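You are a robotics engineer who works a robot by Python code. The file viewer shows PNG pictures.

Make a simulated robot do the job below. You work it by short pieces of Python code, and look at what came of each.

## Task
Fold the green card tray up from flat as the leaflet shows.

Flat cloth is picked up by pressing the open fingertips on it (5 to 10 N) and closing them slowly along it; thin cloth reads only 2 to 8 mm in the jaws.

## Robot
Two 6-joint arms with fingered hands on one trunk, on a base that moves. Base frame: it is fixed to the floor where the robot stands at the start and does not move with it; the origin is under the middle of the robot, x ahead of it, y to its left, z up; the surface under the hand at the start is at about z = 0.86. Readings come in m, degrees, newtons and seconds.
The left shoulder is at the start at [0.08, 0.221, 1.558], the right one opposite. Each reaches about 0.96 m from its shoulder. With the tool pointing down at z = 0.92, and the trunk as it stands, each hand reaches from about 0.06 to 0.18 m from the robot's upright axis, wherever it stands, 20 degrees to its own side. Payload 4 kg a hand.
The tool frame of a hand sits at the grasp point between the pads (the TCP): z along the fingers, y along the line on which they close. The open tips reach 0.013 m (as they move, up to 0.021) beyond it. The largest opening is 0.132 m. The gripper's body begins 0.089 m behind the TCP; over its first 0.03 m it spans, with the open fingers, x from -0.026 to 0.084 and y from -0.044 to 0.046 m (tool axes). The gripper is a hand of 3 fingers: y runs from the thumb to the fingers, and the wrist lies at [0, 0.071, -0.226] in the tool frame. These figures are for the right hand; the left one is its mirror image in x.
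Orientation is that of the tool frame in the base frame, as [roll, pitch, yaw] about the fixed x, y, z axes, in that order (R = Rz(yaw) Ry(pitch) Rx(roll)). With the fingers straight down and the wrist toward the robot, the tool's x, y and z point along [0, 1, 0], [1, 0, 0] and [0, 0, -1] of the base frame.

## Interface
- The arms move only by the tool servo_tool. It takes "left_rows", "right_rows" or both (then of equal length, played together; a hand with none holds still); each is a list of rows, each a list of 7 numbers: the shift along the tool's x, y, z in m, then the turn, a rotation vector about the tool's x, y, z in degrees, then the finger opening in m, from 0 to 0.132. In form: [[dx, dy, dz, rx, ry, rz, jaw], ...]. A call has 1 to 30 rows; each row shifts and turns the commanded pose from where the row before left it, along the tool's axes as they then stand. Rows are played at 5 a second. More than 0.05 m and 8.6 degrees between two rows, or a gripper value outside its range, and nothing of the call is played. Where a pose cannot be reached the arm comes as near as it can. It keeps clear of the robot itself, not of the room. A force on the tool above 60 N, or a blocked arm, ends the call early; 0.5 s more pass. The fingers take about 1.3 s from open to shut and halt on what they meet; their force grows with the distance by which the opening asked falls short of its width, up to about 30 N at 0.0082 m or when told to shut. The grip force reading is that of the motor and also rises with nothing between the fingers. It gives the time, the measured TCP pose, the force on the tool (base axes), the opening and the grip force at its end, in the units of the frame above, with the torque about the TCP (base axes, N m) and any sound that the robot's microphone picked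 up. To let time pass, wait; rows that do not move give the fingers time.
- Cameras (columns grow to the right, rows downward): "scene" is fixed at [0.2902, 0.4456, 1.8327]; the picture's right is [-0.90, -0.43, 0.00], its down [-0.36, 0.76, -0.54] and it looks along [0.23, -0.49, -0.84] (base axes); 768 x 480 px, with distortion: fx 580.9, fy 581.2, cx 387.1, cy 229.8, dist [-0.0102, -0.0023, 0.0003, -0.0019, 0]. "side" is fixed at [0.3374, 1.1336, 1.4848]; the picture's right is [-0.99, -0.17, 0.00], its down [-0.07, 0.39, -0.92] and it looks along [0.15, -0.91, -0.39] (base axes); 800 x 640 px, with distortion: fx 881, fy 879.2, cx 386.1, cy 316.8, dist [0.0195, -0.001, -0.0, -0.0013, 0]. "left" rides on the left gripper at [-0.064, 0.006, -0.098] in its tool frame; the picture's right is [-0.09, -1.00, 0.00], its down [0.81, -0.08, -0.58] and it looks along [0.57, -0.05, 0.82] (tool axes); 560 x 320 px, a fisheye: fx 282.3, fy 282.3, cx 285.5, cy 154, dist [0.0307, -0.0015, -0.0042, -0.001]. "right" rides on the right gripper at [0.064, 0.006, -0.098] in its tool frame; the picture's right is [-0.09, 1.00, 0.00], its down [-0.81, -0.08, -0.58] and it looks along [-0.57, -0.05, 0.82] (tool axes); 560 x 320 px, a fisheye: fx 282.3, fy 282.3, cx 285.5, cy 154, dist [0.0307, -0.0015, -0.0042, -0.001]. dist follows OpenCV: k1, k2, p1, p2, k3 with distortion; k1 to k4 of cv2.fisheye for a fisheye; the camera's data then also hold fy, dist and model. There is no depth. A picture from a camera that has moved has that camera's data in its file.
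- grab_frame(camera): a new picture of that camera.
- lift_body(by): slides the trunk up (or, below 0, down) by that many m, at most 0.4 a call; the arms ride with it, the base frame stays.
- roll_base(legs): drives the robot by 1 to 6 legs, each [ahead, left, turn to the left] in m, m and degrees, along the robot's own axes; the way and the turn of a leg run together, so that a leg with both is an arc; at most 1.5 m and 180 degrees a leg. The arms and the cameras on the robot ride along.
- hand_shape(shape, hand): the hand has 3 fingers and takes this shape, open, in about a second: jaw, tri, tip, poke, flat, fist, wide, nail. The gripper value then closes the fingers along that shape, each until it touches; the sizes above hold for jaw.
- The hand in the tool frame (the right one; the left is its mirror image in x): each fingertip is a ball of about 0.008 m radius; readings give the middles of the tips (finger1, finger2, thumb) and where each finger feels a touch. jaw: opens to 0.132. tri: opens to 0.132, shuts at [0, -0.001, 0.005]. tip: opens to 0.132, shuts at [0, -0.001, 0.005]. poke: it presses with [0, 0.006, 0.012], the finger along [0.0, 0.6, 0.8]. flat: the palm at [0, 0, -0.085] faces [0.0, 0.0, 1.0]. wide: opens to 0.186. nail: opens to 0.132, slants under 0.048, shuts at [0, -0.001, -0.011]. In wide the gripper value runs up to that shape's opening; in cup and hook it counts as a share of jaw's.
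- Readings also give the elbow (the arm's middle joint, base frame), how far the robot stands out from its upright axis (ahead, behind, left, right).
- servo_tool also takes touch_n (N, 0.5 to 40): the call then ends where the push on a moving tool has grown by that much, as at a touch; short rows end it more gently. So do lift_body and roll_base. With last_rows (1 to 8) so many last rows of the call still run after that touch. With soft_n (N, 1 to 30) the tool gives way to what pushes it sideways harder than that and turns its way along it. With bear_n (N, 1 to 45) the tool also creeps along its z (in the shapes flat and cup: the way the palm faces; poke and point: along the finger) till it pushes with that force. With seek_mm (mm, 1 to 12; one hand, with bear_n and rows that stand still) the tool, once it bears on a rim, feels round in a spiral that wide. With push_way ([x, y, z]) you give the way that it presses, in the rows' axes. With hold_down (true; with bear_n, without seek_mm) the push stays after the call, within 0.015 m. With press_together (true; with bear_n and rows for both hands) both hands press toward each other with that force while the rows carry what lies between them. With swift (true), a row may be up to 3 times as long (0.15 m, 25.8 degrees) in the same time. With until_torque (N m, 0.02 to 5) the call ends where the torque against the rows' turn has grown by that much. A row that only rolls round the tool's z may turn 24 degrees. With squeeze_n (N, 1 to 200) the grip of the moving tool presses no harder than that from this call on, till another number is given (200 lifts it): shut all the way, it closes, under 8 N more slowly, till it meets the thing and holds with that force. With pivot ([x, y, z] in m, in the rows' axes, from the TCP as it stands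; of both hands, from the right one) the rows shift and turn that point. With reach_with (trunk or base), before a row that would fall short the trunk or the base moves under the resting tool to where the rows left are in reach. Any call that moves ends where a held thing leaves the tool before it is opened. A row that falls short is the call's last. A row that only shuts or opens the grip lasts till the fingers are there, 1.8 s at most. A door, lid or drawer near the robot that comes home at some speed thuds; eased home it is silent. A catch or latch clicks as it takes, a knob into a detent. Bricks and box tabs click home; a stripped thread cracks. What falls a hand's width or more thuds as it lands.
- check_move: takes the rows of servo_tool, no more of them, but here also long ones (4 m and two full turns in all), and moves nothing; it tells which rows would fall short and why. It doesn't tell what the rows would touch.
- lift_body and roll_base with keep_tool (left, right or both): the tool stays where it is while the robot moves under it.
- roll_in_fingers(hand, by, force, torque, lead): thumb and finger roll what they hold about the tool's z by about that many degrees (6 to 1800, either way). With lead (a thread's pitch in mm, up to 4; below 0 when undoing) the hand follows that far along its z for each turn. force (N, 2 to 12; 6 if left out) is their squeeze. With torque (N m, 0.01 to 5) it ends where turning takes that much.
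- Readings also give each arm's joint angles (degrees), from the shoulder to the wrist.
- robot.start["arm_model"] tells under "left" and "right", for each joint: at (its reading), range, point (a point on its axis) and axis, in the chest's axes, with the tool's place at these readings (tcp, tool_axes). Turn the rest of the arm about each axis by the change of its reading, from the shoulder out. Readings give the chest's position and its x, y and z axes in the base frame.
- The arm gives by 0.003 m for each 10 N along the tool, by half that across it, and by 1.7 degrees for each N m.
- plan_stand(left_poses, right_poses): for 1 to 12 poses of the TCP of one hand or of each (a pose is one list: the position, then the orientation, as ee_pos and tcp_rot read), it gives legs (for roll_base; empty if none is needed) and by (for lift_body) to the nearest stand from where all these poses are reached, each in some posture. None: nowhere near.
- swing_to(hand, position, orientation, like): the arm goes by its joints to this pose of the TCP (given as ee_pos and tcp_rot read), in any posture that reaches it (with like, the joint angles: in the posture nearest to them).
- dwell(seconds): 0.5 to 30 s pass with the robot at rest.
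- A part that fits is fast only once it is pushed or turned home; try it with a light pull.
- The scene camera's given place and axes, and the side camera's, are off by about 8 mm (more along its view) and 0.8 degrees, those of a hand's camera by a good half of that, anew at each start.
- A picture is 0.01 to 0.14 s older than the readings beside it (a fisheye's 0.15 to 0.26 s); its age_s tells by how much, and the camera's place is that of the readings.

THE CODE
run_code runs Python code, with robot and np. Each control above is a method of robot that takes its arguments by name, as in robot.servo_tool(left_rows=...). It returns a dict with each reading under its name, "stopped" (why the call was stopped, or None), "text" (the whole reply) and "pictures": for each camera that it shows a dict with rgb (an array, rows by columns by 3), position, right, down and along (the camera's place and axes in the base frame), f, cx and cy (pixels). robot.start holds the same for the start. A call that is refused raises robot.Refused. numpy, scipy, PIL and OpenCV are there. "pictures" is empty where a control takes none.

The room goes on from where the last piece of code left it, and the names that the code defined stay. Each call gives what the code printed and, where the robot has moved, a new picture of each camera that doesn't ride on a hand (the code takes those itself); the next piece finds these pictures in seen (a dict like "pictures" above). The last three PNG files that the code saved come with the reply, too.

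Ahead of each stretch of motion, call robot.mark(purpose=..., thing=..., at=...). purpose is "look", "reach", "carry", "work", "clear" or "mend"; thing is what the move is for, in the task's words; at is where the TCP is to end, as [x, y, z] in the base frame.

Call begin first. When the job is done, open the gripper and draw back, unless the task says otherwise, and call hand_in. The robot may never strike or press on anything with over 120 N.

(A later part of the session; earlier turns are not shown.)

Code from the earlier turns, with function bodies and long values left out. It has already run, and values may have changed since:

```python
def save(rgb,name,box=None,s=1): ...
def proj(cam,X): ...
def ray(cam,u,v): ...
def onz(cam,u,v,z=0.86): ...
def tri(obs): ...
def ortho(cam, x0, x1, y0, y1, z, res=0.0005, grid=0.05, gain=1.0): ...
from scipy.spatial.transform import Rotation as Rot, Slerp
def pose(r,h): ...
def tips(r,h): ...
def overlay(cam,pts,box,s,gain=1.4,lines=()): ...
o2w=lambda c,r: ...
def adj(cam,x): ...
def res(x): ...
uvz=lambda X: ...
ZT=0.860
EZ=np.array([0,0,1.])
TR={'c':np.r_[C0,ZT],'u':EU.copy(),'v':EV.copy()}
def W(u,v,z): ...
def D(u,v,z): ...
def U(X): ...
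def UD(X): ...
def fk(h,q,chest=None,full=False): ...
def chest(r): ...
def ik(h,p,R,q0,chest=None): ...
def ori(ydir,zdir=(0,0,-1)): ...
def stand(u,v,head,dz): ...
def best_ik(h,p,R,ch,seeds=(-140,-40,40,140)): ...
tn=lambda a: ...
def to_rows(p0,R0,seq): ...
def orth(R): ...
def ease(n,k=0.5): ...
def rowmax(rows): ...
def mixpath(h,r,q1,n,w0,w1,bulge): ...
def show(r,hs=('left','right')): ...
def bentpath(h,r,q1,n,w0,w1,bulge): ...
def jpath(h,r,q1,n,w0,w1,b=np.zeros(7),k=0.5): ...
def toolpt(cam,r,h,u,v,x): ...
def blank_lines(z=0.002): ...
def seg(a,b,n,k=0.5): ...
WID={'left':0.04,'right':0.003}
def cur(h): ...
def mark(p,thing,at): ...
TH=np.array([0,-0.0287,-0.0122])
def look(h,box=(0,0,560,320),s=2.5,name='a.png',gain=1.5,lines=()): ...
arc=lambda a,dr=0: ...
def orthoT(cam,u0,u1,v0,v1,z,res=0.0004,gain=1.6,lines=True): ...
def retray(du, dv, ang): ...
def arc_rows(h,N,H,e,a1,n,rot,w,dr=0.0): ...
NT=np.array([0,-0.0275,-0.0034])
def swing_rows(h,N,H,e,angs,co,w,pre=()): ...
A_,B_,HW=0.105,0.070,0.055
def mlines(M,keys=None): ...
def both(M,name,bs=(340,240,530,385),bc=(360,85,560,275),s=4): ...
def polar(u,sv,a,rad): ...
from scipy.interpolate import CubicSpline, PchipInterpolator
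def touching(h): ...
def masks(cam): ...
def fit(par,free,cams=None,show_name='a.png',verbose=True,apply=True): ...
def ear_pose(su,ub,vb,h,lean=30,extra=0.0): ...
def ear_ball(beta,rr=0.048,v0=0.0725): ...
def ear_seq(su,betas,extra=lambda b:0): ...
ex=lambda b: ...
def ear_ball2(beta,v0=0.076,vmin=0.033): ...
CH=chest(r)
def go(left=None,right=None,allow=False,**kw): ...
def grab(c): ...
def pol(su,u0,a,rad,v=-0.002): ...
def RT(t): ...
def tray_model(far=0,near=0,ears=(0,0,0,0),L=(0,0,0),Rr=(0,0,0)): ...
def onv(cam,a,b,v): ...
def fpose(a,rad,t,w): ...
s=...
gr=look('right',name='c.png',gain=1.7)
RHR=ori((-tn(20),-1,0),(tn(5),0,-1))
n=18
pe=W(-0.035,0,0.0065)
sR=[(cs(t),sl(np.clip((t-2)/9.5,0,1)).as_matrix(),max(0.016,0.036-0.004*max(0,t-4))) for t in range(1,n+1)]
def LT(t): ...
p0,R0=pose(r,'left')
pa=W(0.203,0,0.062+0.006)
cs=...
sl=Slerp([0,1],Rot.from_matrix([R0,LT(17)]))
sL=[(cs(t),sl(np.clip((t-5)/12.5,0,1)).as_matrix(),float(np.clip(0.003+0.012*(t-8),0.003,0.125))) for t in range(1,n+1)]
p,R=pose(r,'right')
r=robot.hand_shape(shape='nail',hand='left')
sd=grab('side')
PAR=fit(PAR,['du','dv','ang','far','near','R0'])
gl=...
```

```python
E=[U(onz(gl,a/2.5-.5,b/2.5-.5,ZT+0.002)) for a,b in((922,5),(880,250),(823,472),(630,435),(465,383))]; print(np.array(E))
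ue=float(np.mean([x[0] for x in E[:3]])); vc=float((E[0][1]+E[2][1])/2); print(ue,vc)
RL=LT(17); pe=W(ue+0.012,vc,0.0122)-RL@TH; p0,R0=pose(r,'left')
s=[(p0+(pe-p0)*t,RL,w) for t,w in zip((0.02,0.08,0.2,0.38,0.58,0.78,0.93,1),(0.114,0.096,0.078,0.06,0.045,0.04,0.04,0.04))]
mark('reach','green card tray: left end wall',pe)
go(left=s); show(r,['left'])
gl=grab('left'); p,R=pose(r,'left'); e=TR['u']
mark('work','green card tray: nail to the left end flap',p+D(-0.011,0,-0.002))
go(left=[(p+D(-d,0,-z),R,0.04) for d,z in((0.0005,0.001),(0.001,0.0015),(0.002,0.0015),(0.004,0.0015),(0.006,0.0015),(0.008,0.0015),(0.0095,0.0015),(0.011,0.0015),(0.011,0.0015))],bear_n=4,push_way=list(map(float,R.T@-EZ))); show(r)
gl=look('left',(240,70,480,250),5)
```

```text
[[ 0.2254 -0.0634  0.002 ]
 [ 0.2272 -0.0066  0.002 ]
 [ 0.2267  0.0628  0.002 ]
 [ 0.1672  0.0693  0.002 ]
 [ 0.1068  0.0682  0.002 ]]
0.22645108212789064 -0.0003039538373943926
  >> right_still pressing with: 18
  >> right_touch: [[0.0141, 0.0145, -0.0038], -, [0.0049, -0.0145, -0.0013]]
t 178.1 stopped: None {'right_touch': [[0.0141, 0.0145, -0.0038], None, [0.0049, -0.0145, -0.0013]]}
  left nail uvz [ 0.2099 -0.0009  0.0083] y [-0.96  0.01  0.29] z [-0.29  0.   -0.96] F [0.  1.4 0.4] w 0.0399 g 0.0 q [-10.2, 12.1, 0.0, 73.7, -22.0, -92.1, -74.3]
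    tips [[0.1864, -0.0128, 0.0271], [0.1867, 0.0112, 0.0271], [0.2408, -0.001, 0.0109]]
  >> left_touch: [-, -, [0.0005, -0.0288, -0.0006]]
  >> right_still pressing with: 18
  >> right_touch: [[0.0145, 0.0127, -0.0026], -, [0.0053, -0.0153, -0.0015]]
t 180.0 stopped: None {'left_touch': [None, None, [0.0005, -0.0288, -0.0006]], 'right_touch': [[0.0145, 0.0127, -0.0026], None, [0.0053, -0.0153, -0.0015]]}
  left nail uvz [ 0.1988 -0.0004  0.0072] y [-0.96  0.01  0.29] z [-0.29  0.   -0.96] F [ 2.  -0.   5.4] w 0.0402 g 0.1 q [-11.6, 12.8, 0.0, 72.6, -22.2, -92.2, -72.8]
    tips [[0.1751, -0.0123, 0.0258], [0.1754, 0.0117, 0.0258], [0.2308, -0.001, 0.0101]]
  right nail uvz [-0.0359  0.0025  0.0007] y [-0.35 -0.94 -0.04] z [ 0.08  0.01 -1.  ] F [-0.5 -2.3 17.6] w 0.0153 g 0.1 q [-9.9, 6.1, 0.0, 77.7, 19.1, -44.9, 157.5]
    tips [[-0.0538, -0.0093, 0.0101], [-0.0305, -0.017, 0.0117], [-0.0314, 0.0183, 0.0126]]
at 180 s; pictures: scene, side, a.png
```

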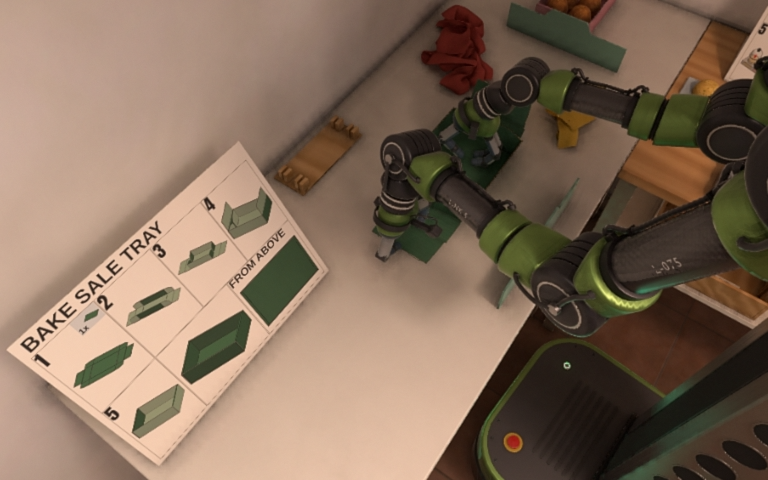

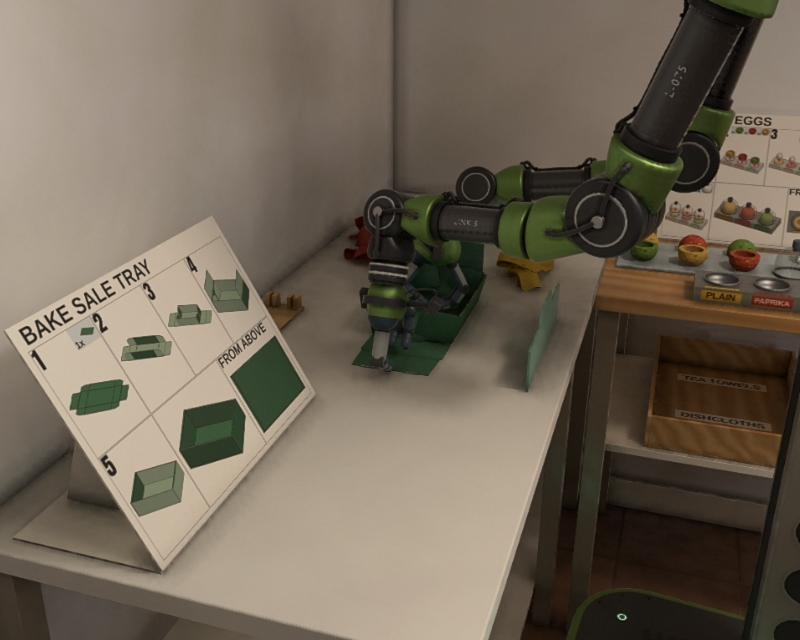

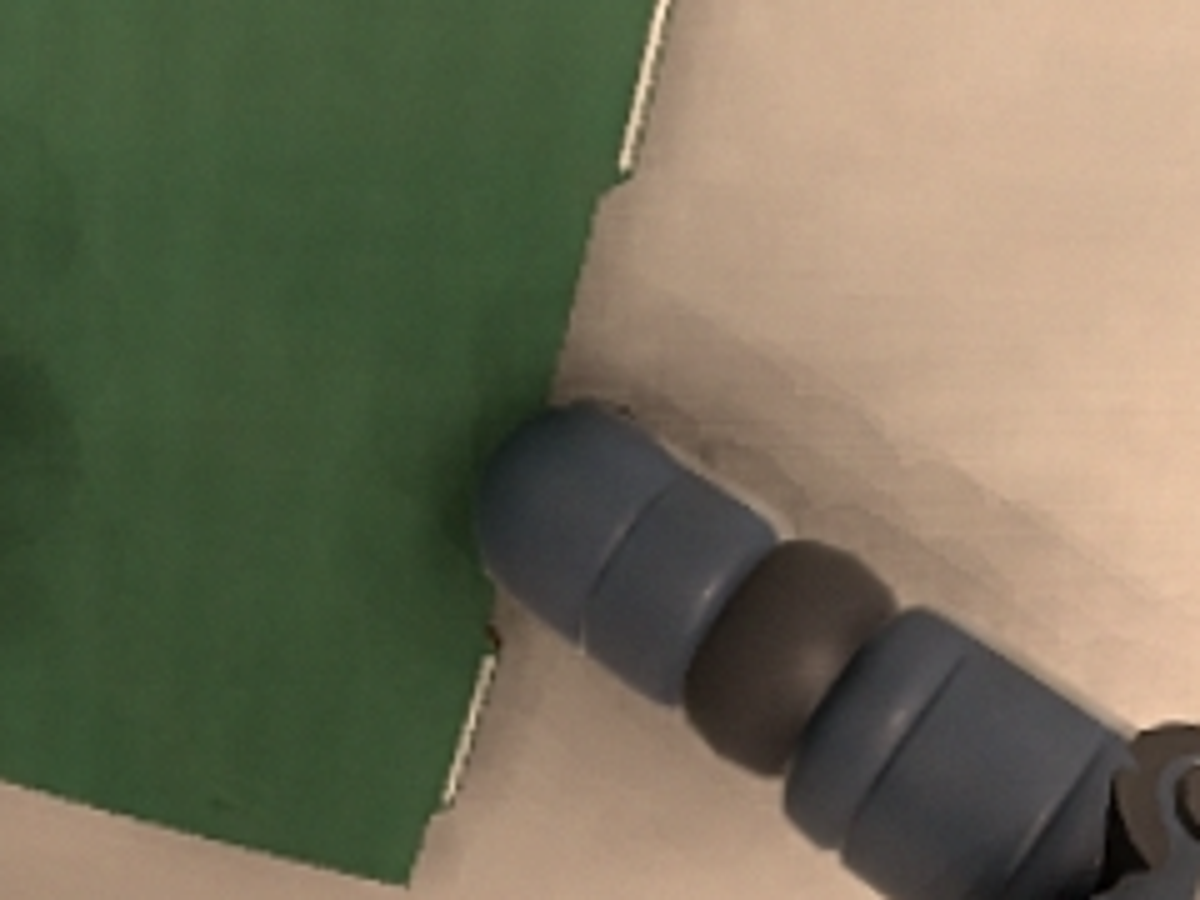

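```python
import inspect
g=look('left',name='a.png',s=2)
sd=grab('side'); sc=grab('scene')
both(tray_model(76,80,(81,81,85,85),(0,0,0),(52,14,14)),'b.png')
show(r)
print(CH)
```

```text
t 180.0 stopped: None {'left_touch': [None, None, [0.0005, -0.0288, -0.0006]], 'right_touch': [[0.0145, 0.0127, -0.0026], None, [0.0053, -0.0153, -0.0015]]}
  left nail uvz [ 0.1988 -0.0004  0.0072] y [-0.96  0.01  0.29] z [-0.29  0.   -0.96] F [ 2.  -0.   5.4] w 0.0402 g 0.1 q [-11.6, 12.8, 0.0, 72.6, -22.2, -92.2, -72.8]
    tips [[0.1751, -0.0123, 0.0258], [0.1754, 0.0117, 0.0258], [0.2308, -0.001, 0.0101]]
  right nail uvz [-0.0359  0.0025  0.0007] y [-0.35 -0.94 -0.04] z [ 0.08  0.01 -1.  ] F [-0.5 -2.3 17.6] w 0.0153 g 0.1 q [-9.9, 6.1, 0.0, 77.7, 19.1, -44.9, 157.5]
    tips [[-0.0538, -0.0093, 0.0101], [-0.0305, -0.017, 0.0117], [-0.0314, 0.0183, 0.0126]]
(array([-0.012 , -0.1195,  1.5266]), array([[ 0.9696,  0.2448, -0.0001],
       [-0.2448,  0.9696,  0.0003],
       [ 0.0002, -0.0002,  1.    ]]))
at 180 s; pictures: a.png, b.png
```

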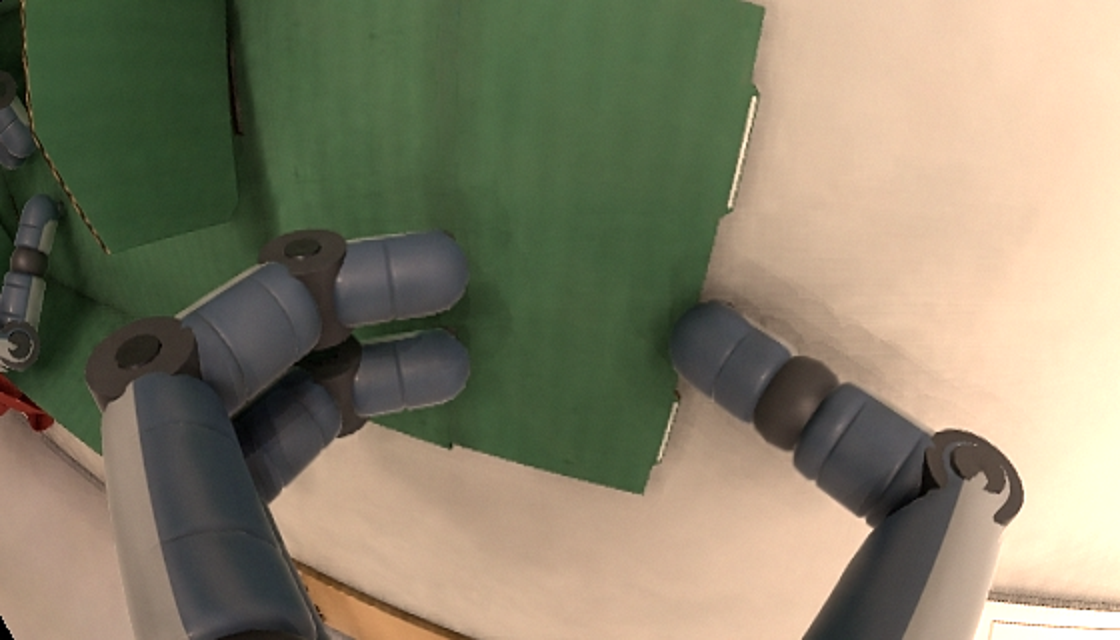

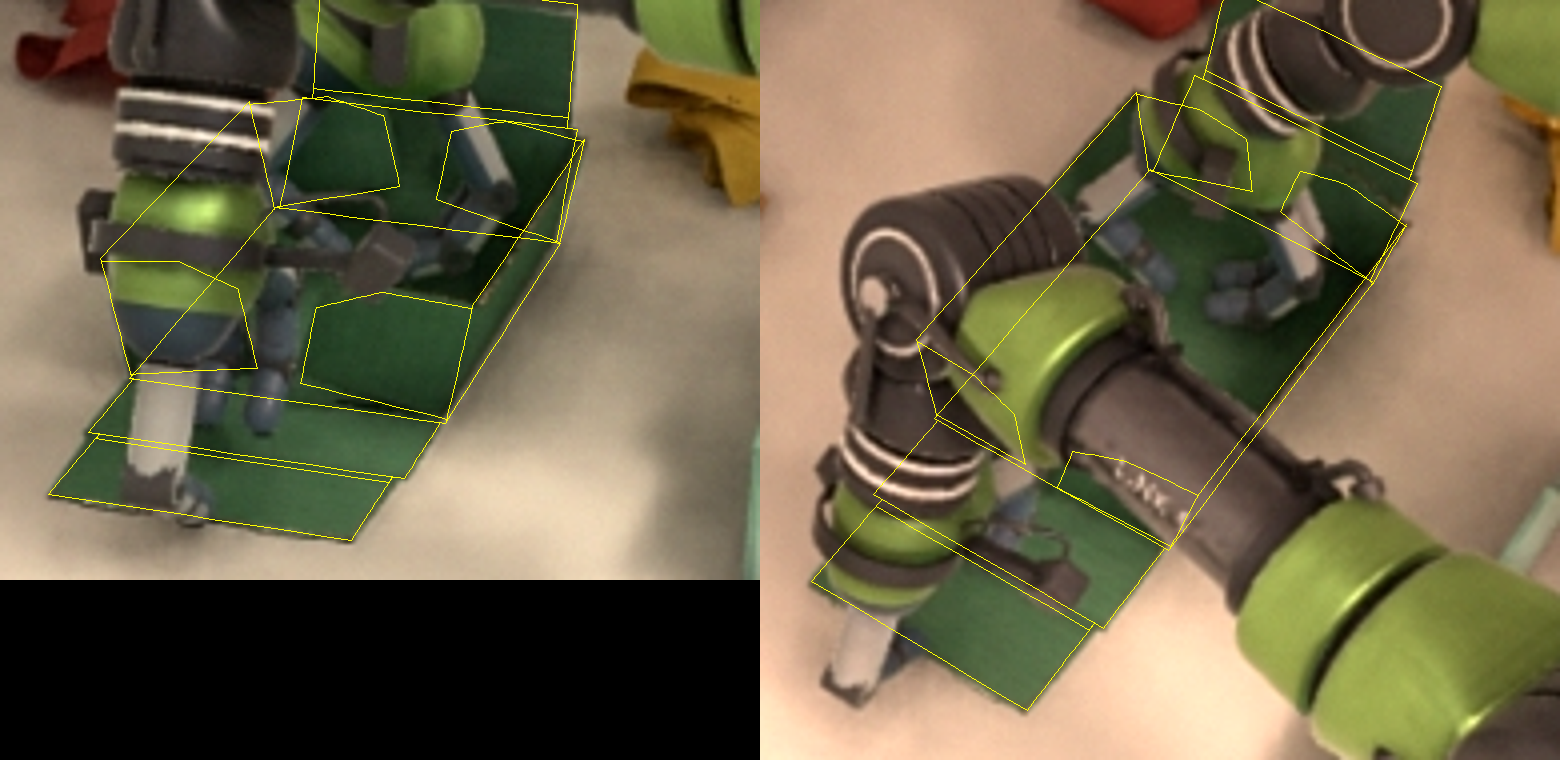

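```python
e=TR['u']; HL=W(0.169,0,0.0015)
seq=swing_rows('left',NT,HL,e,[0.5,2,4,7,10.5,14.5,18,21,23],0.2,0.04,pre=(0.0015,0.0025,0.003,0.003))
p,R=pose(r,'left')
mark('work','left end wall of the tray',seq[-1][0])
go(left=seq,bear_n=9,push_way=[float(x) for x in R.T@-e],allow=True)
show(r); print(touching('left'))
g=look('left',name='a.png',s=2)
```

```text
from 1.1 deg, radius 0.0571
  >> left_touch: [-, -, [0.0017, -0.028, -0.0025]]
  >> right_still pressing with: 18
  >> right_touch: [[0.0154, 0.0143, -0.0031], -, [0.0048, -0.0165, -0.0025]]
t 183.2 stopped: None {'left_touch': [None, None, [0.0017, -0.028, -0.0025]], 'right_touch': [[0.0154, 0.0143, -0.0031], None, [0.0048, -0.0165, -0.0025]]}
  left nail uvz [ 0.1928 -0.002   0.0234] y [-0.98  0.01  0.21] z [-0.21  0.   -0.98] F [9.8 0.2 3. ] w 0.0401 g 0.1 q [-14.4, 13.5, 0.0, 74.4, -26.1, -97.1, -71.6]
    tips [[0.1679, -0.0139, 0.0403], [0.1682, 0.0101, 0.0402], [0.2232, -0.0023, 0.0286]]
  right nail uvz [-0.0361  0.005   0.0001] y [-0.35 -0.94 -0.04] z [ 0.08  0.01 -1.  ] F [-5.  -1.5 18.4] w 0.0168 g 0.0 q [-9.8, 6.1, 0.0, 77.6, 19.1, -44.8, 157.3]
    tips [[-0.0539, -0.0074, 0.0095], [-0.0307, -0.0145, 0.0111], [-0.0306, 0.0219, 0.0122]]
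True
at 183 s; pictures: scene, side, a.png
```

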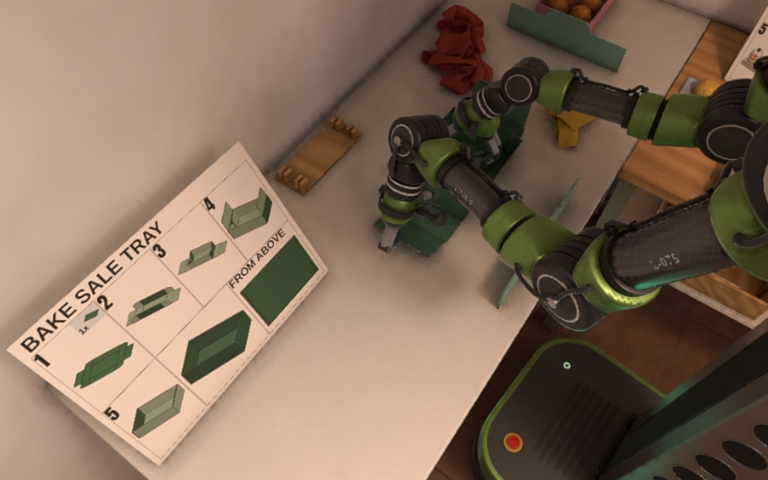

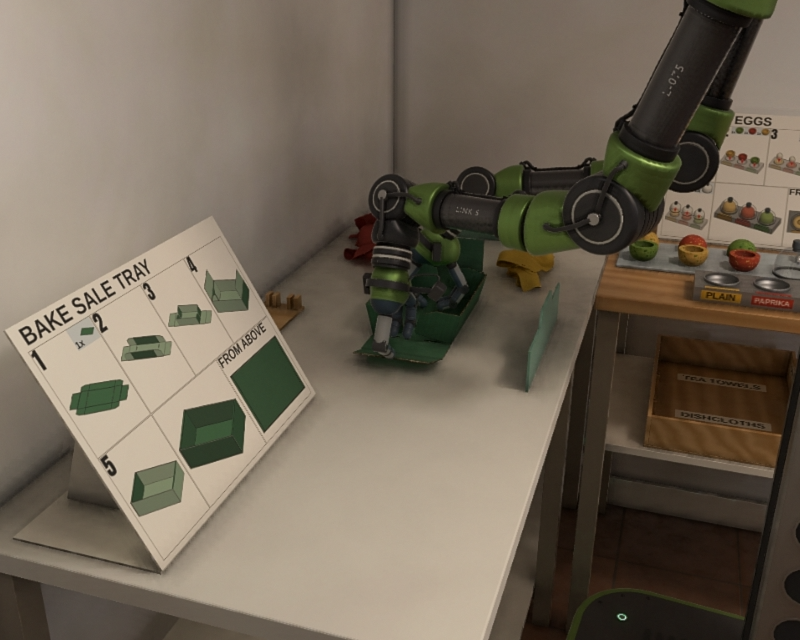

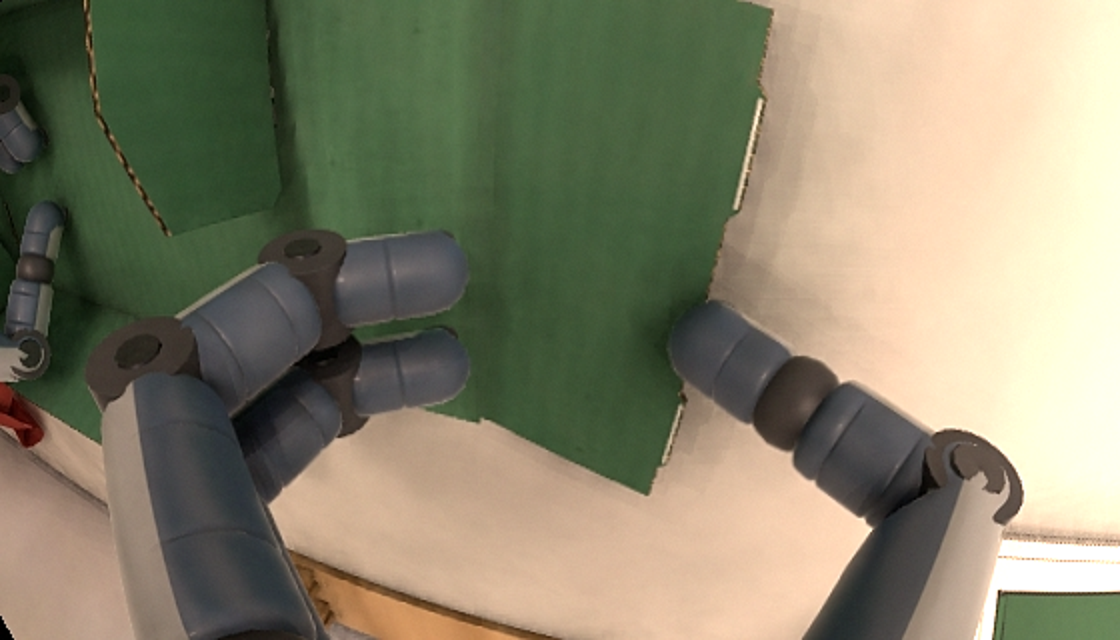

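```python
seq=swing_rows('left',NT,HL,e,[23,27,32,38,44,50,55,58],0.2,0.04,pre=(0.001,))
p,R=pose(r,'left')
dirn=-(np.cos(np.radians(36))*e+np.sin(np.radians(36))*EZ)
for s_ in seq[-1:]:
    print(U(s_[0]+s_[1]@TH), U(s_[0]+s_[1]@np.array([0,0.028,-0.011])), UD(s_[1][:,2]))
mark('work','left end wall of the tray',seq[-1][0])
go(left=seq,bear_n=8,push_way=[float(x) for x in R.T@dirn],allow=True)
show(r); print(touching('left'))
g=look('left',name='a.png',s=2)
sd=grab('side'); sc=grab('scene')
both(tray_model(76,80,(81,81,85,85),(0,29,29),(52,14,14)),'b.png')
```

```text
from 20.6 deg, radius 0.0549
[ 0.1995 -0.0023  0.0559] [ 0.1429 -0.0018  0.0596] [-0.0857  0.0001 -0.9963]
  >> left_touch: [-, -, [0.0023, -0.0269, -0.0013]]
  >> right_still pressing with: 18
  >> right_touch: [[0.0151, 0.0123, -0.0029], -, [0.0051, -0.0159, -0.0002]]
t 185.8 stopped: None {'left_touch': [None, None, [0.0023, -0.0269, -0.0013]], 'right_touch': [[0.0151, 0.0123, -0.0029], None, [0.0051, -0.0159, -0.0002]]}
  left nail uvz [ 0.1701 -0.0009  0.0507] y [-1.    0.    0.09] z [-0.09 -0.   -1.  ] F [ 2.8 -0.4  5.2] w 0.0382 g 0.1 q [-20.2, 16.4, 0.0, 73.9, -32.3, -104.5, -69.1]
    tips [[0.1432, -0.0128, 0.0642], [0.1434, 0.0112, 0.0642], [0.1979, -0.0009, 0.0606]]
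  right nail uvz [-0.0367  0.0038 -0.0002] y [-0.35 -0.94 -0.04] z [ 0.08  0.01 -1.  ] F [-1.4 -2.5 18.9] w 0.0156 g 0.1 q [-9.9, 6.1, 0.0, 77.7, 18.9, -44.8, 157.5]
    tips [[-0.0543, -0.007, 0.008], [-0.0312, -0.0158, 0.0108], [-0.0309, 0.0202, 0.0113]]
True
at 186 s; pictures: scene, side, a.png, b.png
```

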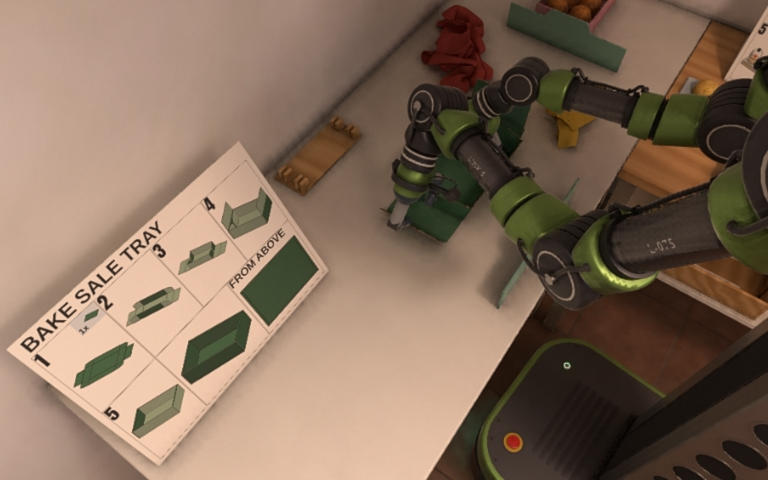

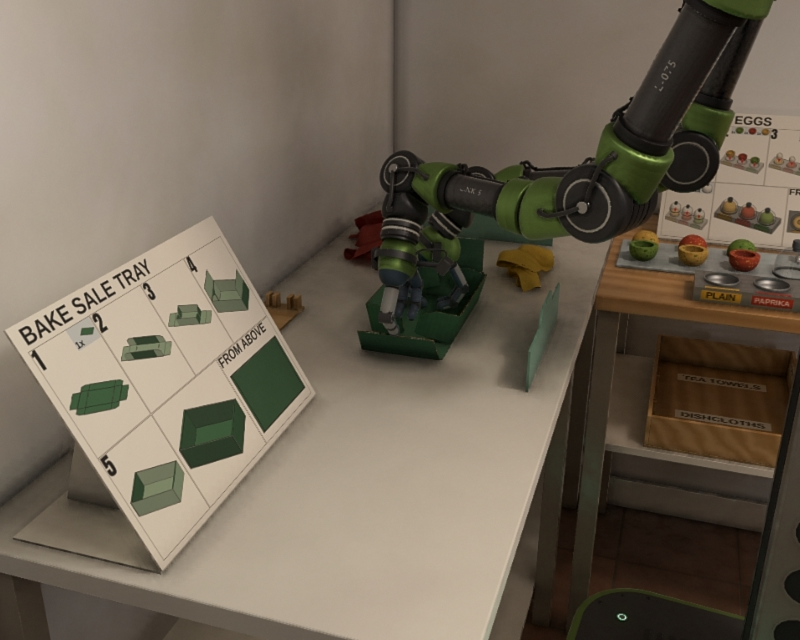

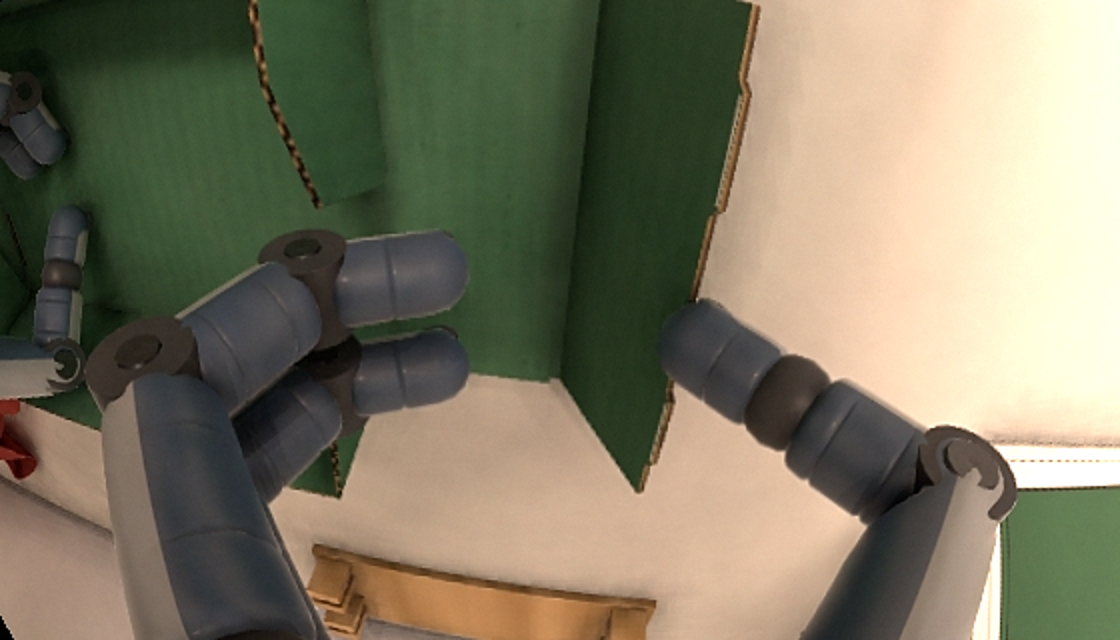

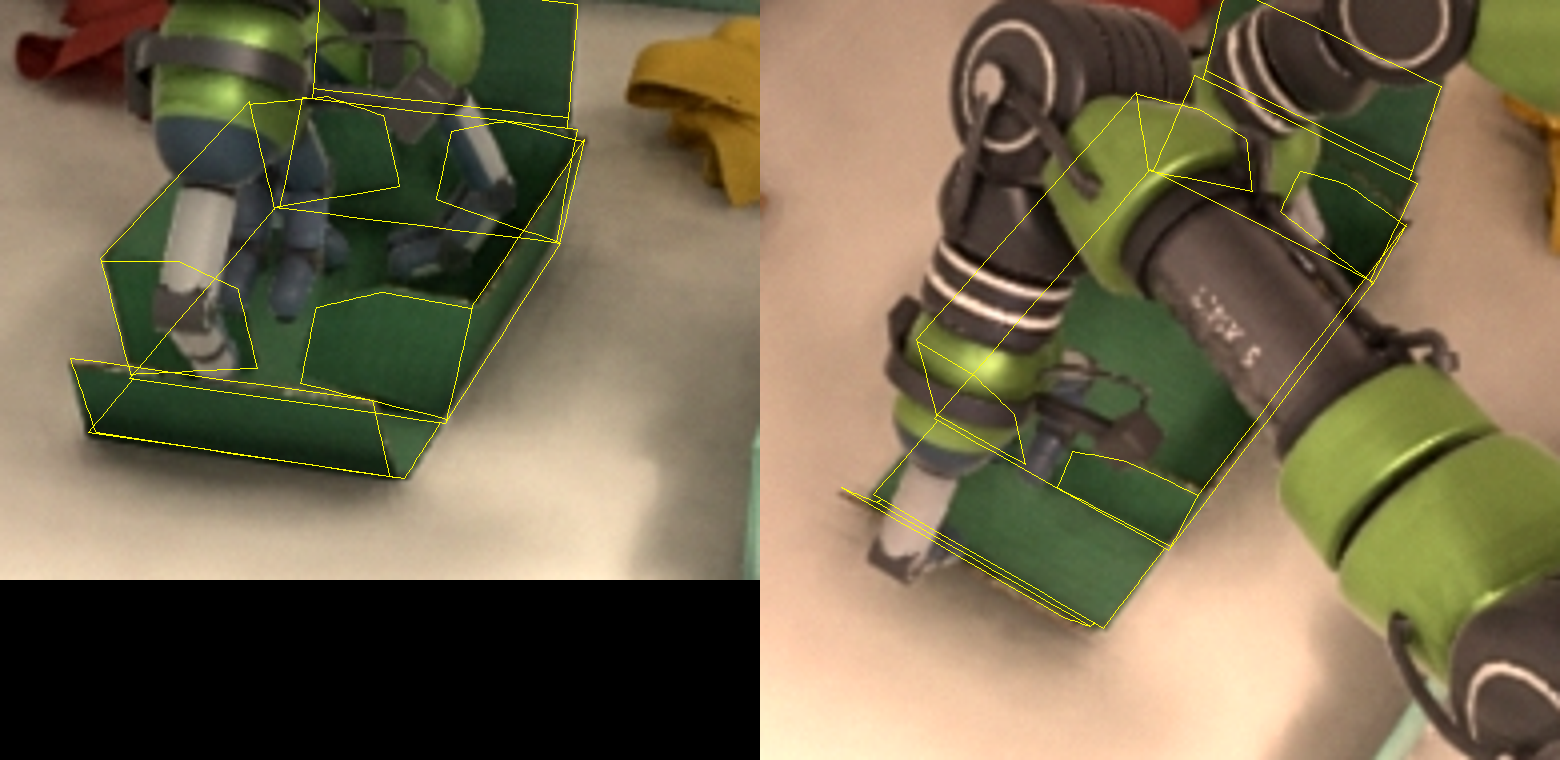

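```python
TH=np.array([0,-0.0287,-0.0122])
def hp(a,rad,u0=0.169): return W(u0+rad*np.cos(np.radians(a)),-0.001,max(0.0015+rad*np.sin(np.radians(a)),0.0125))
pts=[((57,.067),7),((49,.068),9),((40,.069),11),((31,.071),13),((22,.072),15),((14,.069),17),((11.5,.060),17),((13,.051),17),((17,.044),17)]
seqA=[(hp(*a)-LT(t)@TH,LT(t),0.04) for a,t in pts]
sw=[(12,.102,17),(18,.101,18),(26,.100,20),(35,.099,22),(45,.098,24),(55,.098,26),(65,.097,27),(75,.097,28),(84,.097,29),(92,.097,30),(98,.097,30),(102,.097,30),(104,.097,30)]
seqB=[(pol(1,0.1068,a,rad,-0.001)-LT(t)@TH,LT(t),0.04) for a,rad,t in sw]
for s_ in seqA+seqB:
    q,err=best_ik('left',s_[0],s_[1],CH,seeds=(-70,))
    print(U(s_[0]+s_[1]@TH).round(3), U(s_[0]+s_[1]@np.array([0,0.028,-0.011])).round(3), np.round(q), err)
print(robot.check_move(left_rows=to_rows(*pose(r,'left'),seqA+seqB))['text'])
print(rowmax(to_rows(*pose(r,'left'),seqA+seqB)))
```

```text
[ 0.205 -0.001  0.058] [ 0.149 -0.001  0.063] [ -19.   16.    0.   75.  -31. -103.  -70.] 0.0
[ 0.214 -0.001  0.053] [ 0.157 -0.001  0.061] [ -17.   15.    0.   76.  -29. -101.  -71.] 0.0
[ 0.222 -0.001  0.046] [ 0.166 -0.001  0.055] [ -15.   14.    0.   76.  -28. -100.  -72.] 0.0
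[ 0.23  -0.001  0.038] [ 0.174 -0.001  0.05 ] [-13.  13.   0.  76. -26. -98. -73.] 0.0
[ 0.236 -0.001  0.028] [ 0.181 -0.001  0.042] [-12.  13.   0.  75. -24. -95. -74.] 0.0
[ 0.236 -0.001  0.018] [ 0.181 -0.001  0.034] [-11.  13.   0.  74. -22. -93. -75.] 0.0
[ 0.228 -0.001  0.013] [ 0.173 -0.001  0.029] [-12.  13.   0.  73. -22. -92. -73.] 0.0
[ 0.219 -0.001  0.013] [ 0.164 -0.001  0.028] [-13.  14.   0.  72. -22. -93. -72.] 0.0
[ 0.211 -0.001  0.014] [ 0.157 -0.001  0.03 ] [-14.  14.   0.  72. -22. -93. -71.] 0.0
[ 0.207 -0.001  0.023] [ 0.152 -0.001  0.039] [-14.  14.   0.  73. -22. -95. -71.] 0.0
[ 0.203 -0.001  0.033] [ 0.149 -0.001  0.05 ] [-14.  14.   0.  75. -21. -96. -72.] 0.0
[ 0.197 -0.001  0.046] [ 0.143 -0.001  0.064] [-14.  13.   0.  78. -19. -98. -73.] 0.0
[ 0.188 -0.001  0.059] [ 0.135 -0.001  0.079] [-14.  13.   0.  80. -17. -99. -73.] 0.0
[ 0.176 -0.001  0.071] [ 0.124 -0.001  0.093] [ -14.   13.    0.   82.  -15. -101.  -73.] 0.0
[ 0.163 -0.001  0.082] [ 0.112 -0.001  0.106] [ -15.   13.    0.   84.  -13. -102.  -73.] 0.0
[ 0.148 -0.001  0.09 ] [ 0.097 -0.001  0.115] [ -16.   14.    0.   84.  -12. -103.  -71.] 0.0
[ 0.132 -0.001  0.096] [ 0.081 -0.001  0.121] [ -17.   15.    0.   84.  -11. -103.  -70.] 0.0
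[ 0.117 -0.001  0.098] [ 0.067 -0.001  0.125] [ -19.   16.    0.   84.  -10. -103.  -69.] 0.0
[ 0.103 -0.001  0.099] [ 0.054 -0.001  0.126] [ -20.   16.    0.   83.   -9. -103.  -67.] 0.0
[ 0.093 -0.001  0.098] [ 0.044 -0.001  0.125] [ -21.   17.    0.   82.   -9. -103.  -66.] 0.0
[ 0.087 -0.001  0.097] [ 0.037 -0.001  0.124] [ -21.   17.    0.   81.   -9. -103.  -65.] 0.0
[ 0.083 -0.001  0.096] [ 0.034 -0.001  0.123] [ -22.   18.    0.   80.   -9. -102.  -65.] 0.0
every row is in reach
left fingertips at the last pose, as now bent (base frame): [[0.493, -0.281, 0.982], [0.517, -0.285, 0.982], [0.513, -0.234, 0.953]]
(np.float64(0.018), np.float64(2.02))
at 186 s; pictures: scene, side
```

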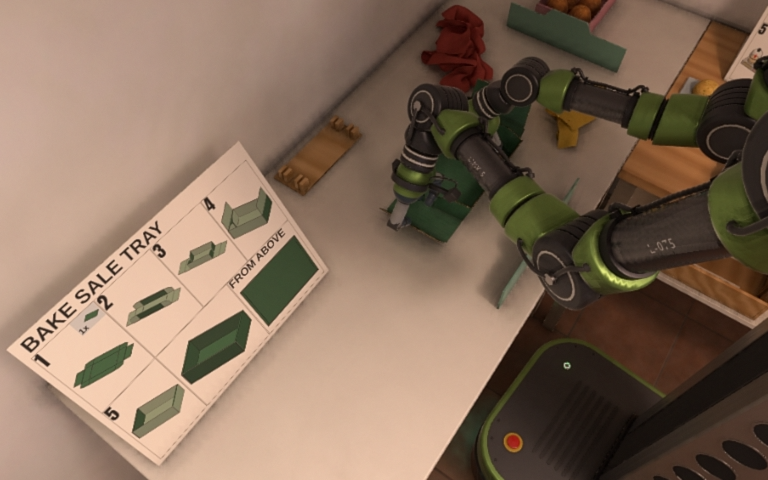

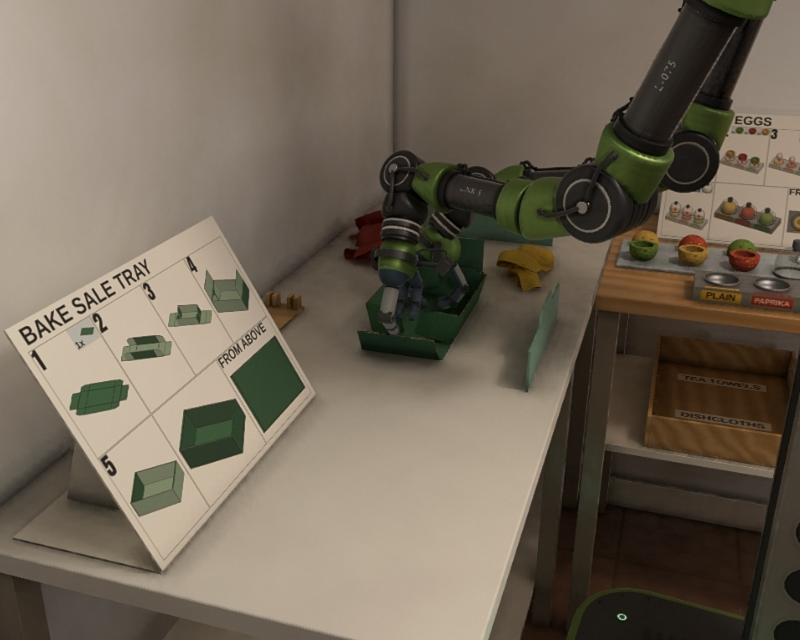

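```python
mark('work','left end wall of the tray',seqA[-1][0])
go(left=seqA[:6],allow=True)
show(r); print(touching('left'))
g=look('left',name='a.png',s=2)
sd=grab('side'); sc=grab('scene')
both(tray_model(76,80,(81,81,85,85),(0,15,15),(52,14,14)),'b.png')
```

```text
>> right_still pressing with: 18
  >> right_touch: [[0.0152, 0.0135, -0.0034], -, [0.0049, -0.0154, -0.0012]]
t 188.5 stopped: None {'right_touch': [[0.0152, 0.0135, -0.0034], None, [0.0049, -0.0154, -0.0012]]}
  left nail uvz [ 0.2036 -0.0012  0.0144] y [-0.96 -0.    0.29] z [-0.29 -0.   -0.96] F [-0.6  0.7 -0.3] w 0.0405 g 0.0 q [-10.7, 12.2, 0.0, 74.7, -22.1, -92.9, -74.7]
    tips [[0.1802, -0.0133, 0.0332], [0.1802, 0.0107, 0.0332], [0.2357, -0.0015, 0.0166]]
  right nail uvz [-0.0366  0.0039 -0.0005] y [-0.35 -0.94 -0.04] z [ 0.08  0.01 -1.  ] F [-1.7 -1.7 17.4] w 0.0162 g 0.0 q [-9.9, 6.1, 0.0, 77.7, 18.9, -44.9, 157.6]
    tips [[-0.0549, -0.0076, 0.0087], [-0.0311, -0.0156, 0.0105], [-0.0307, 0.0204, 0.0123]]
False
at 189 s; pictures: scene, side, a.png, b.png
```

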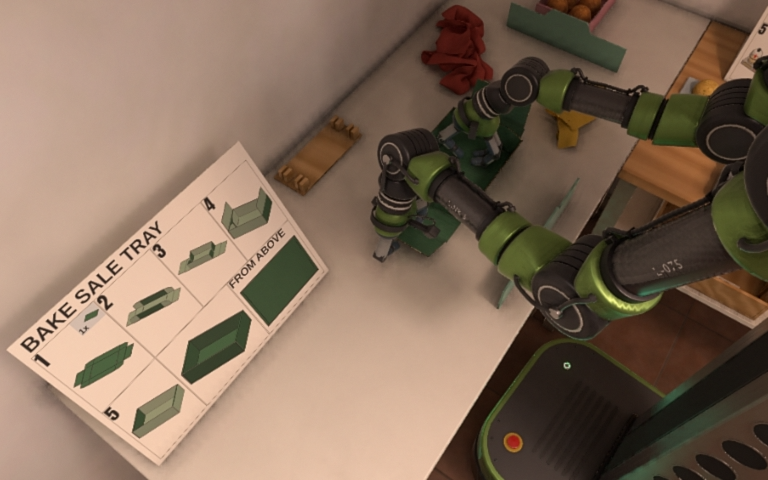

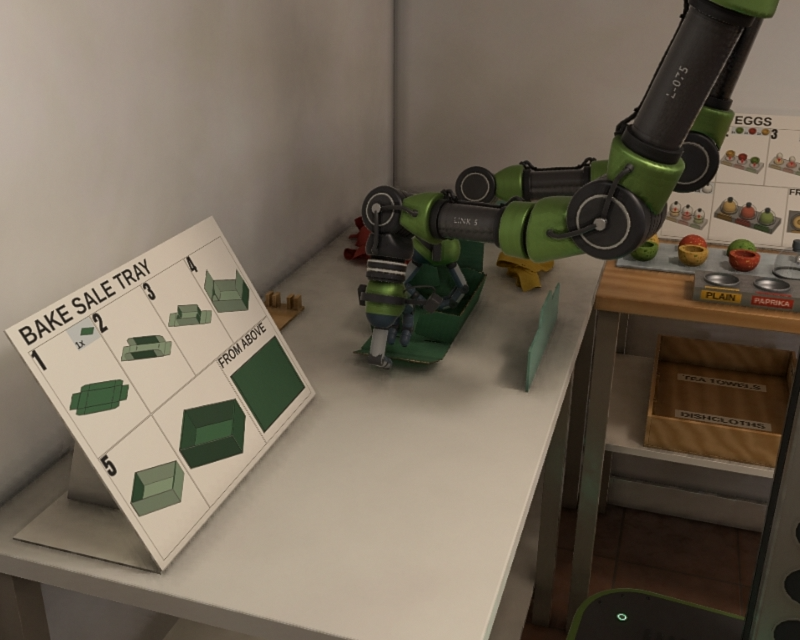

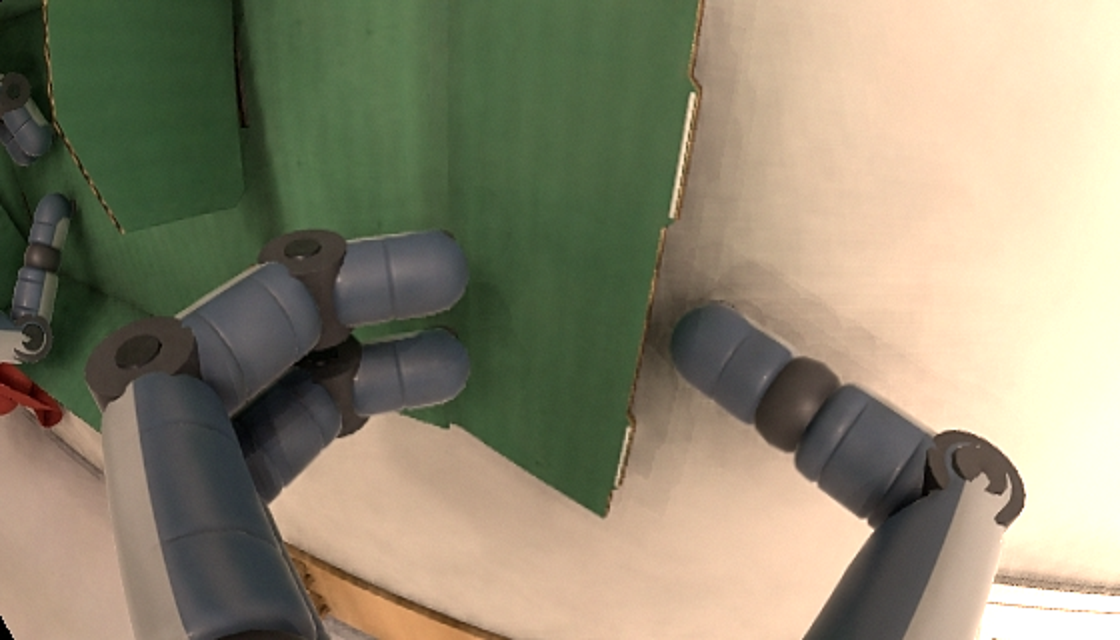

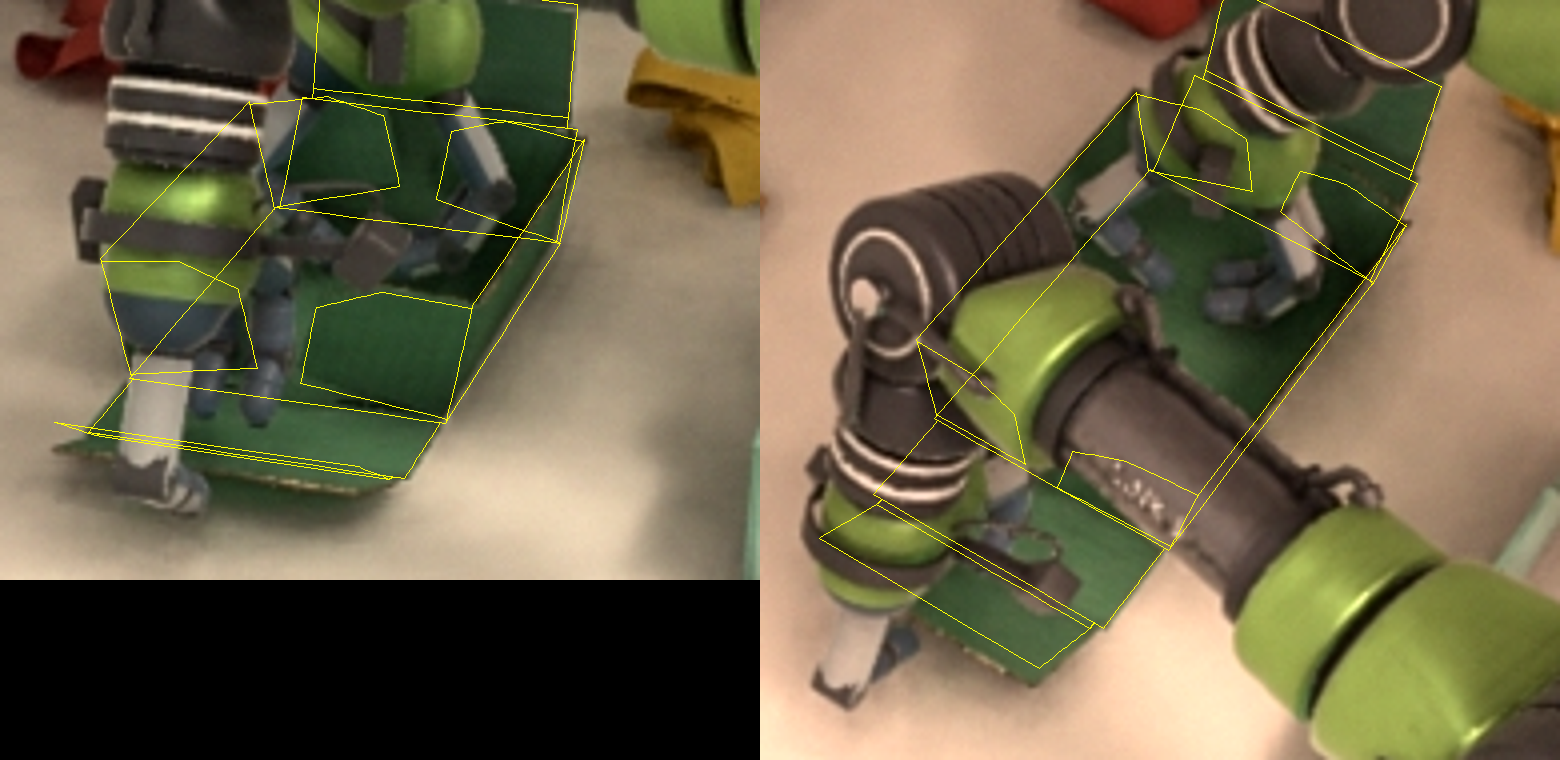

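```python
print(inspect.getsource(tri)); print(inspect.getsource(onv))
c1=tri([sd,g],[(340+360/4,240+495/4),(606/2,517/2)]) if False else None
# near corner from the side + scene cameras, far corner from side + left cameras
try:
    print(U(tri((sd,(340+52/4,240+449/4)),(g,(606/2,517/2)))[0]))
except Exception as ex: print(ex)
print(U(onv(g,(606/2,517/2),0.063)), U(onv(sd,(340+52/4,240+449/4),0.063)), U(onv(sd,(340+360/4,240+496/4),-0.063)))
```

```text
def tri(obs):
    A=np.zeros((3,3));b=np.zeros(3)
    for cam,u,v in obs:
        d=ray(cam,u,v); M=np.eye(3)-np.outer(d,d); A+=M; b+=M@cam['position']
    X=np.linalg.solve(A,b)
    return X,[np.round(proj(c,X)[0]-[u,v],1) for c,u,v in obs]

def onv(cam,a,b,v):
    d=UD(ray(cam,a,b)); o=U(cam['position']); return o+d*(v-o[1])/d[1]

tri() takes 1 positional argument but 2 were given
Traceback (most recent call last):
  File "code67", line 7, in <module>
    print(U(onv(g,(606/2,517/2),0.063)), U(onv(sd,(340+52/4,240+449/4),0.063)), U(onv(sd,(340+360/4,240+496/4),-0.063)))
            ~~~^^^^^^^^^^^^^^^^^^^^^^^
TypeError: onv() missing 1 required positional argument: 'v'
at 189 s; pictures: none, as the robot has not moved
```

```python
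X,res=tri([(sd,340+52/4,240+449/4),(g,606/2,517/2)]); print(U(X),res)
print(onv(g,606/2,517/2,0.063), onv(sd,340+52/4,240+449/4,0.063), onv(sd,340+360/4,240+496/4,-0.063))
X,res=tri([(sd,340+360/4,240+496/4),(sc,360+(1035-760)/4,85+686/4)]); print(U(X),res)
```

```text
[0.2229 0.0601 0.023 ] [array([-0.3, -0.7]), array([ 1.1, -2.1])]
[0.2225 0.063  0.0225] [0.2137 0.063  0.0171] [ 0.2059 -0.063   0.0126]
[ 0.2168 -0.0655  0.0183] [array([-0.3, -0. ]), array([0.2, 0.1])]
at 189 s; pictures: none, as the robot has not moved
```

```python
und=[(0.232,0.0135),(0.225,0.012),(0.217,0.012),(0.211,0.0145)]
seqA=[(W(a,-0.001,z)-LT(17)@TH,LT(17),0.04) for a,z in und]
mark('work','left end wall of the tray',seqB[-1][0])
go(left=seqA+seqB[:5],allow=True)
show(r); print(touching('left'))
g=look('left',name='a.png',s=2)
sd=grab('side'); sc=grab('scene')
both(tray_model(76,80,(81,81,85,85),(35,20,20),(52,14,14)),'b.png')
```

```text
>> left_touch: [-, -, [-0.0002, -0.0205, -0.0106]]
  >> right_still pressing with: 18
  >> right_touch: [[0.0155, 0.0134, -0.0027], -, [0.0049, -0.015, -0.0007]]
t 190.9 stopped: None {'left_touch': [None, None, [-0.0002, -0.0205, -0.0106]], 'right_touch': [[0.0155, 0.0134, -0.0027], None, [0.0049, -0.015, -0.0007]]}
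  left nail uvz [ 0.1451 -0.0006  0.0717] y [-0.91  0.    0.41] z [-0.41  0.   -0.91] F [0.9 0.1 0. ] w 0.0397 g 0.0 q [-14.4, 12.6, 0.0, 83.3, -15.6, -100.8, -72.8]
    tips [[0.124, -0.0127, 0.0931], [0.1242, 0.0113, 0.0931], [0.1772, -0.0013, 0.0701]]
  right nail uvz [-0.0359  0.0051 -0.0001] y [-0.35 -0.94 -0.04] z [ 0.08  0.01 -1.  ] F [-1.5 -1.1 17.5] w 0.0151 g 0.1 q [-9.9, 6.2, 0.0, 77.7, 18.9, -44.8, 157.6]
    tips [[-0.0542, -0.0064, 0.0091], [-0.0304, -0.0144, 0.0109], [-0.0303, 0.0211, 0.0124]]
True
at 191 s; pictures: scene, side, a.png, b.png
```

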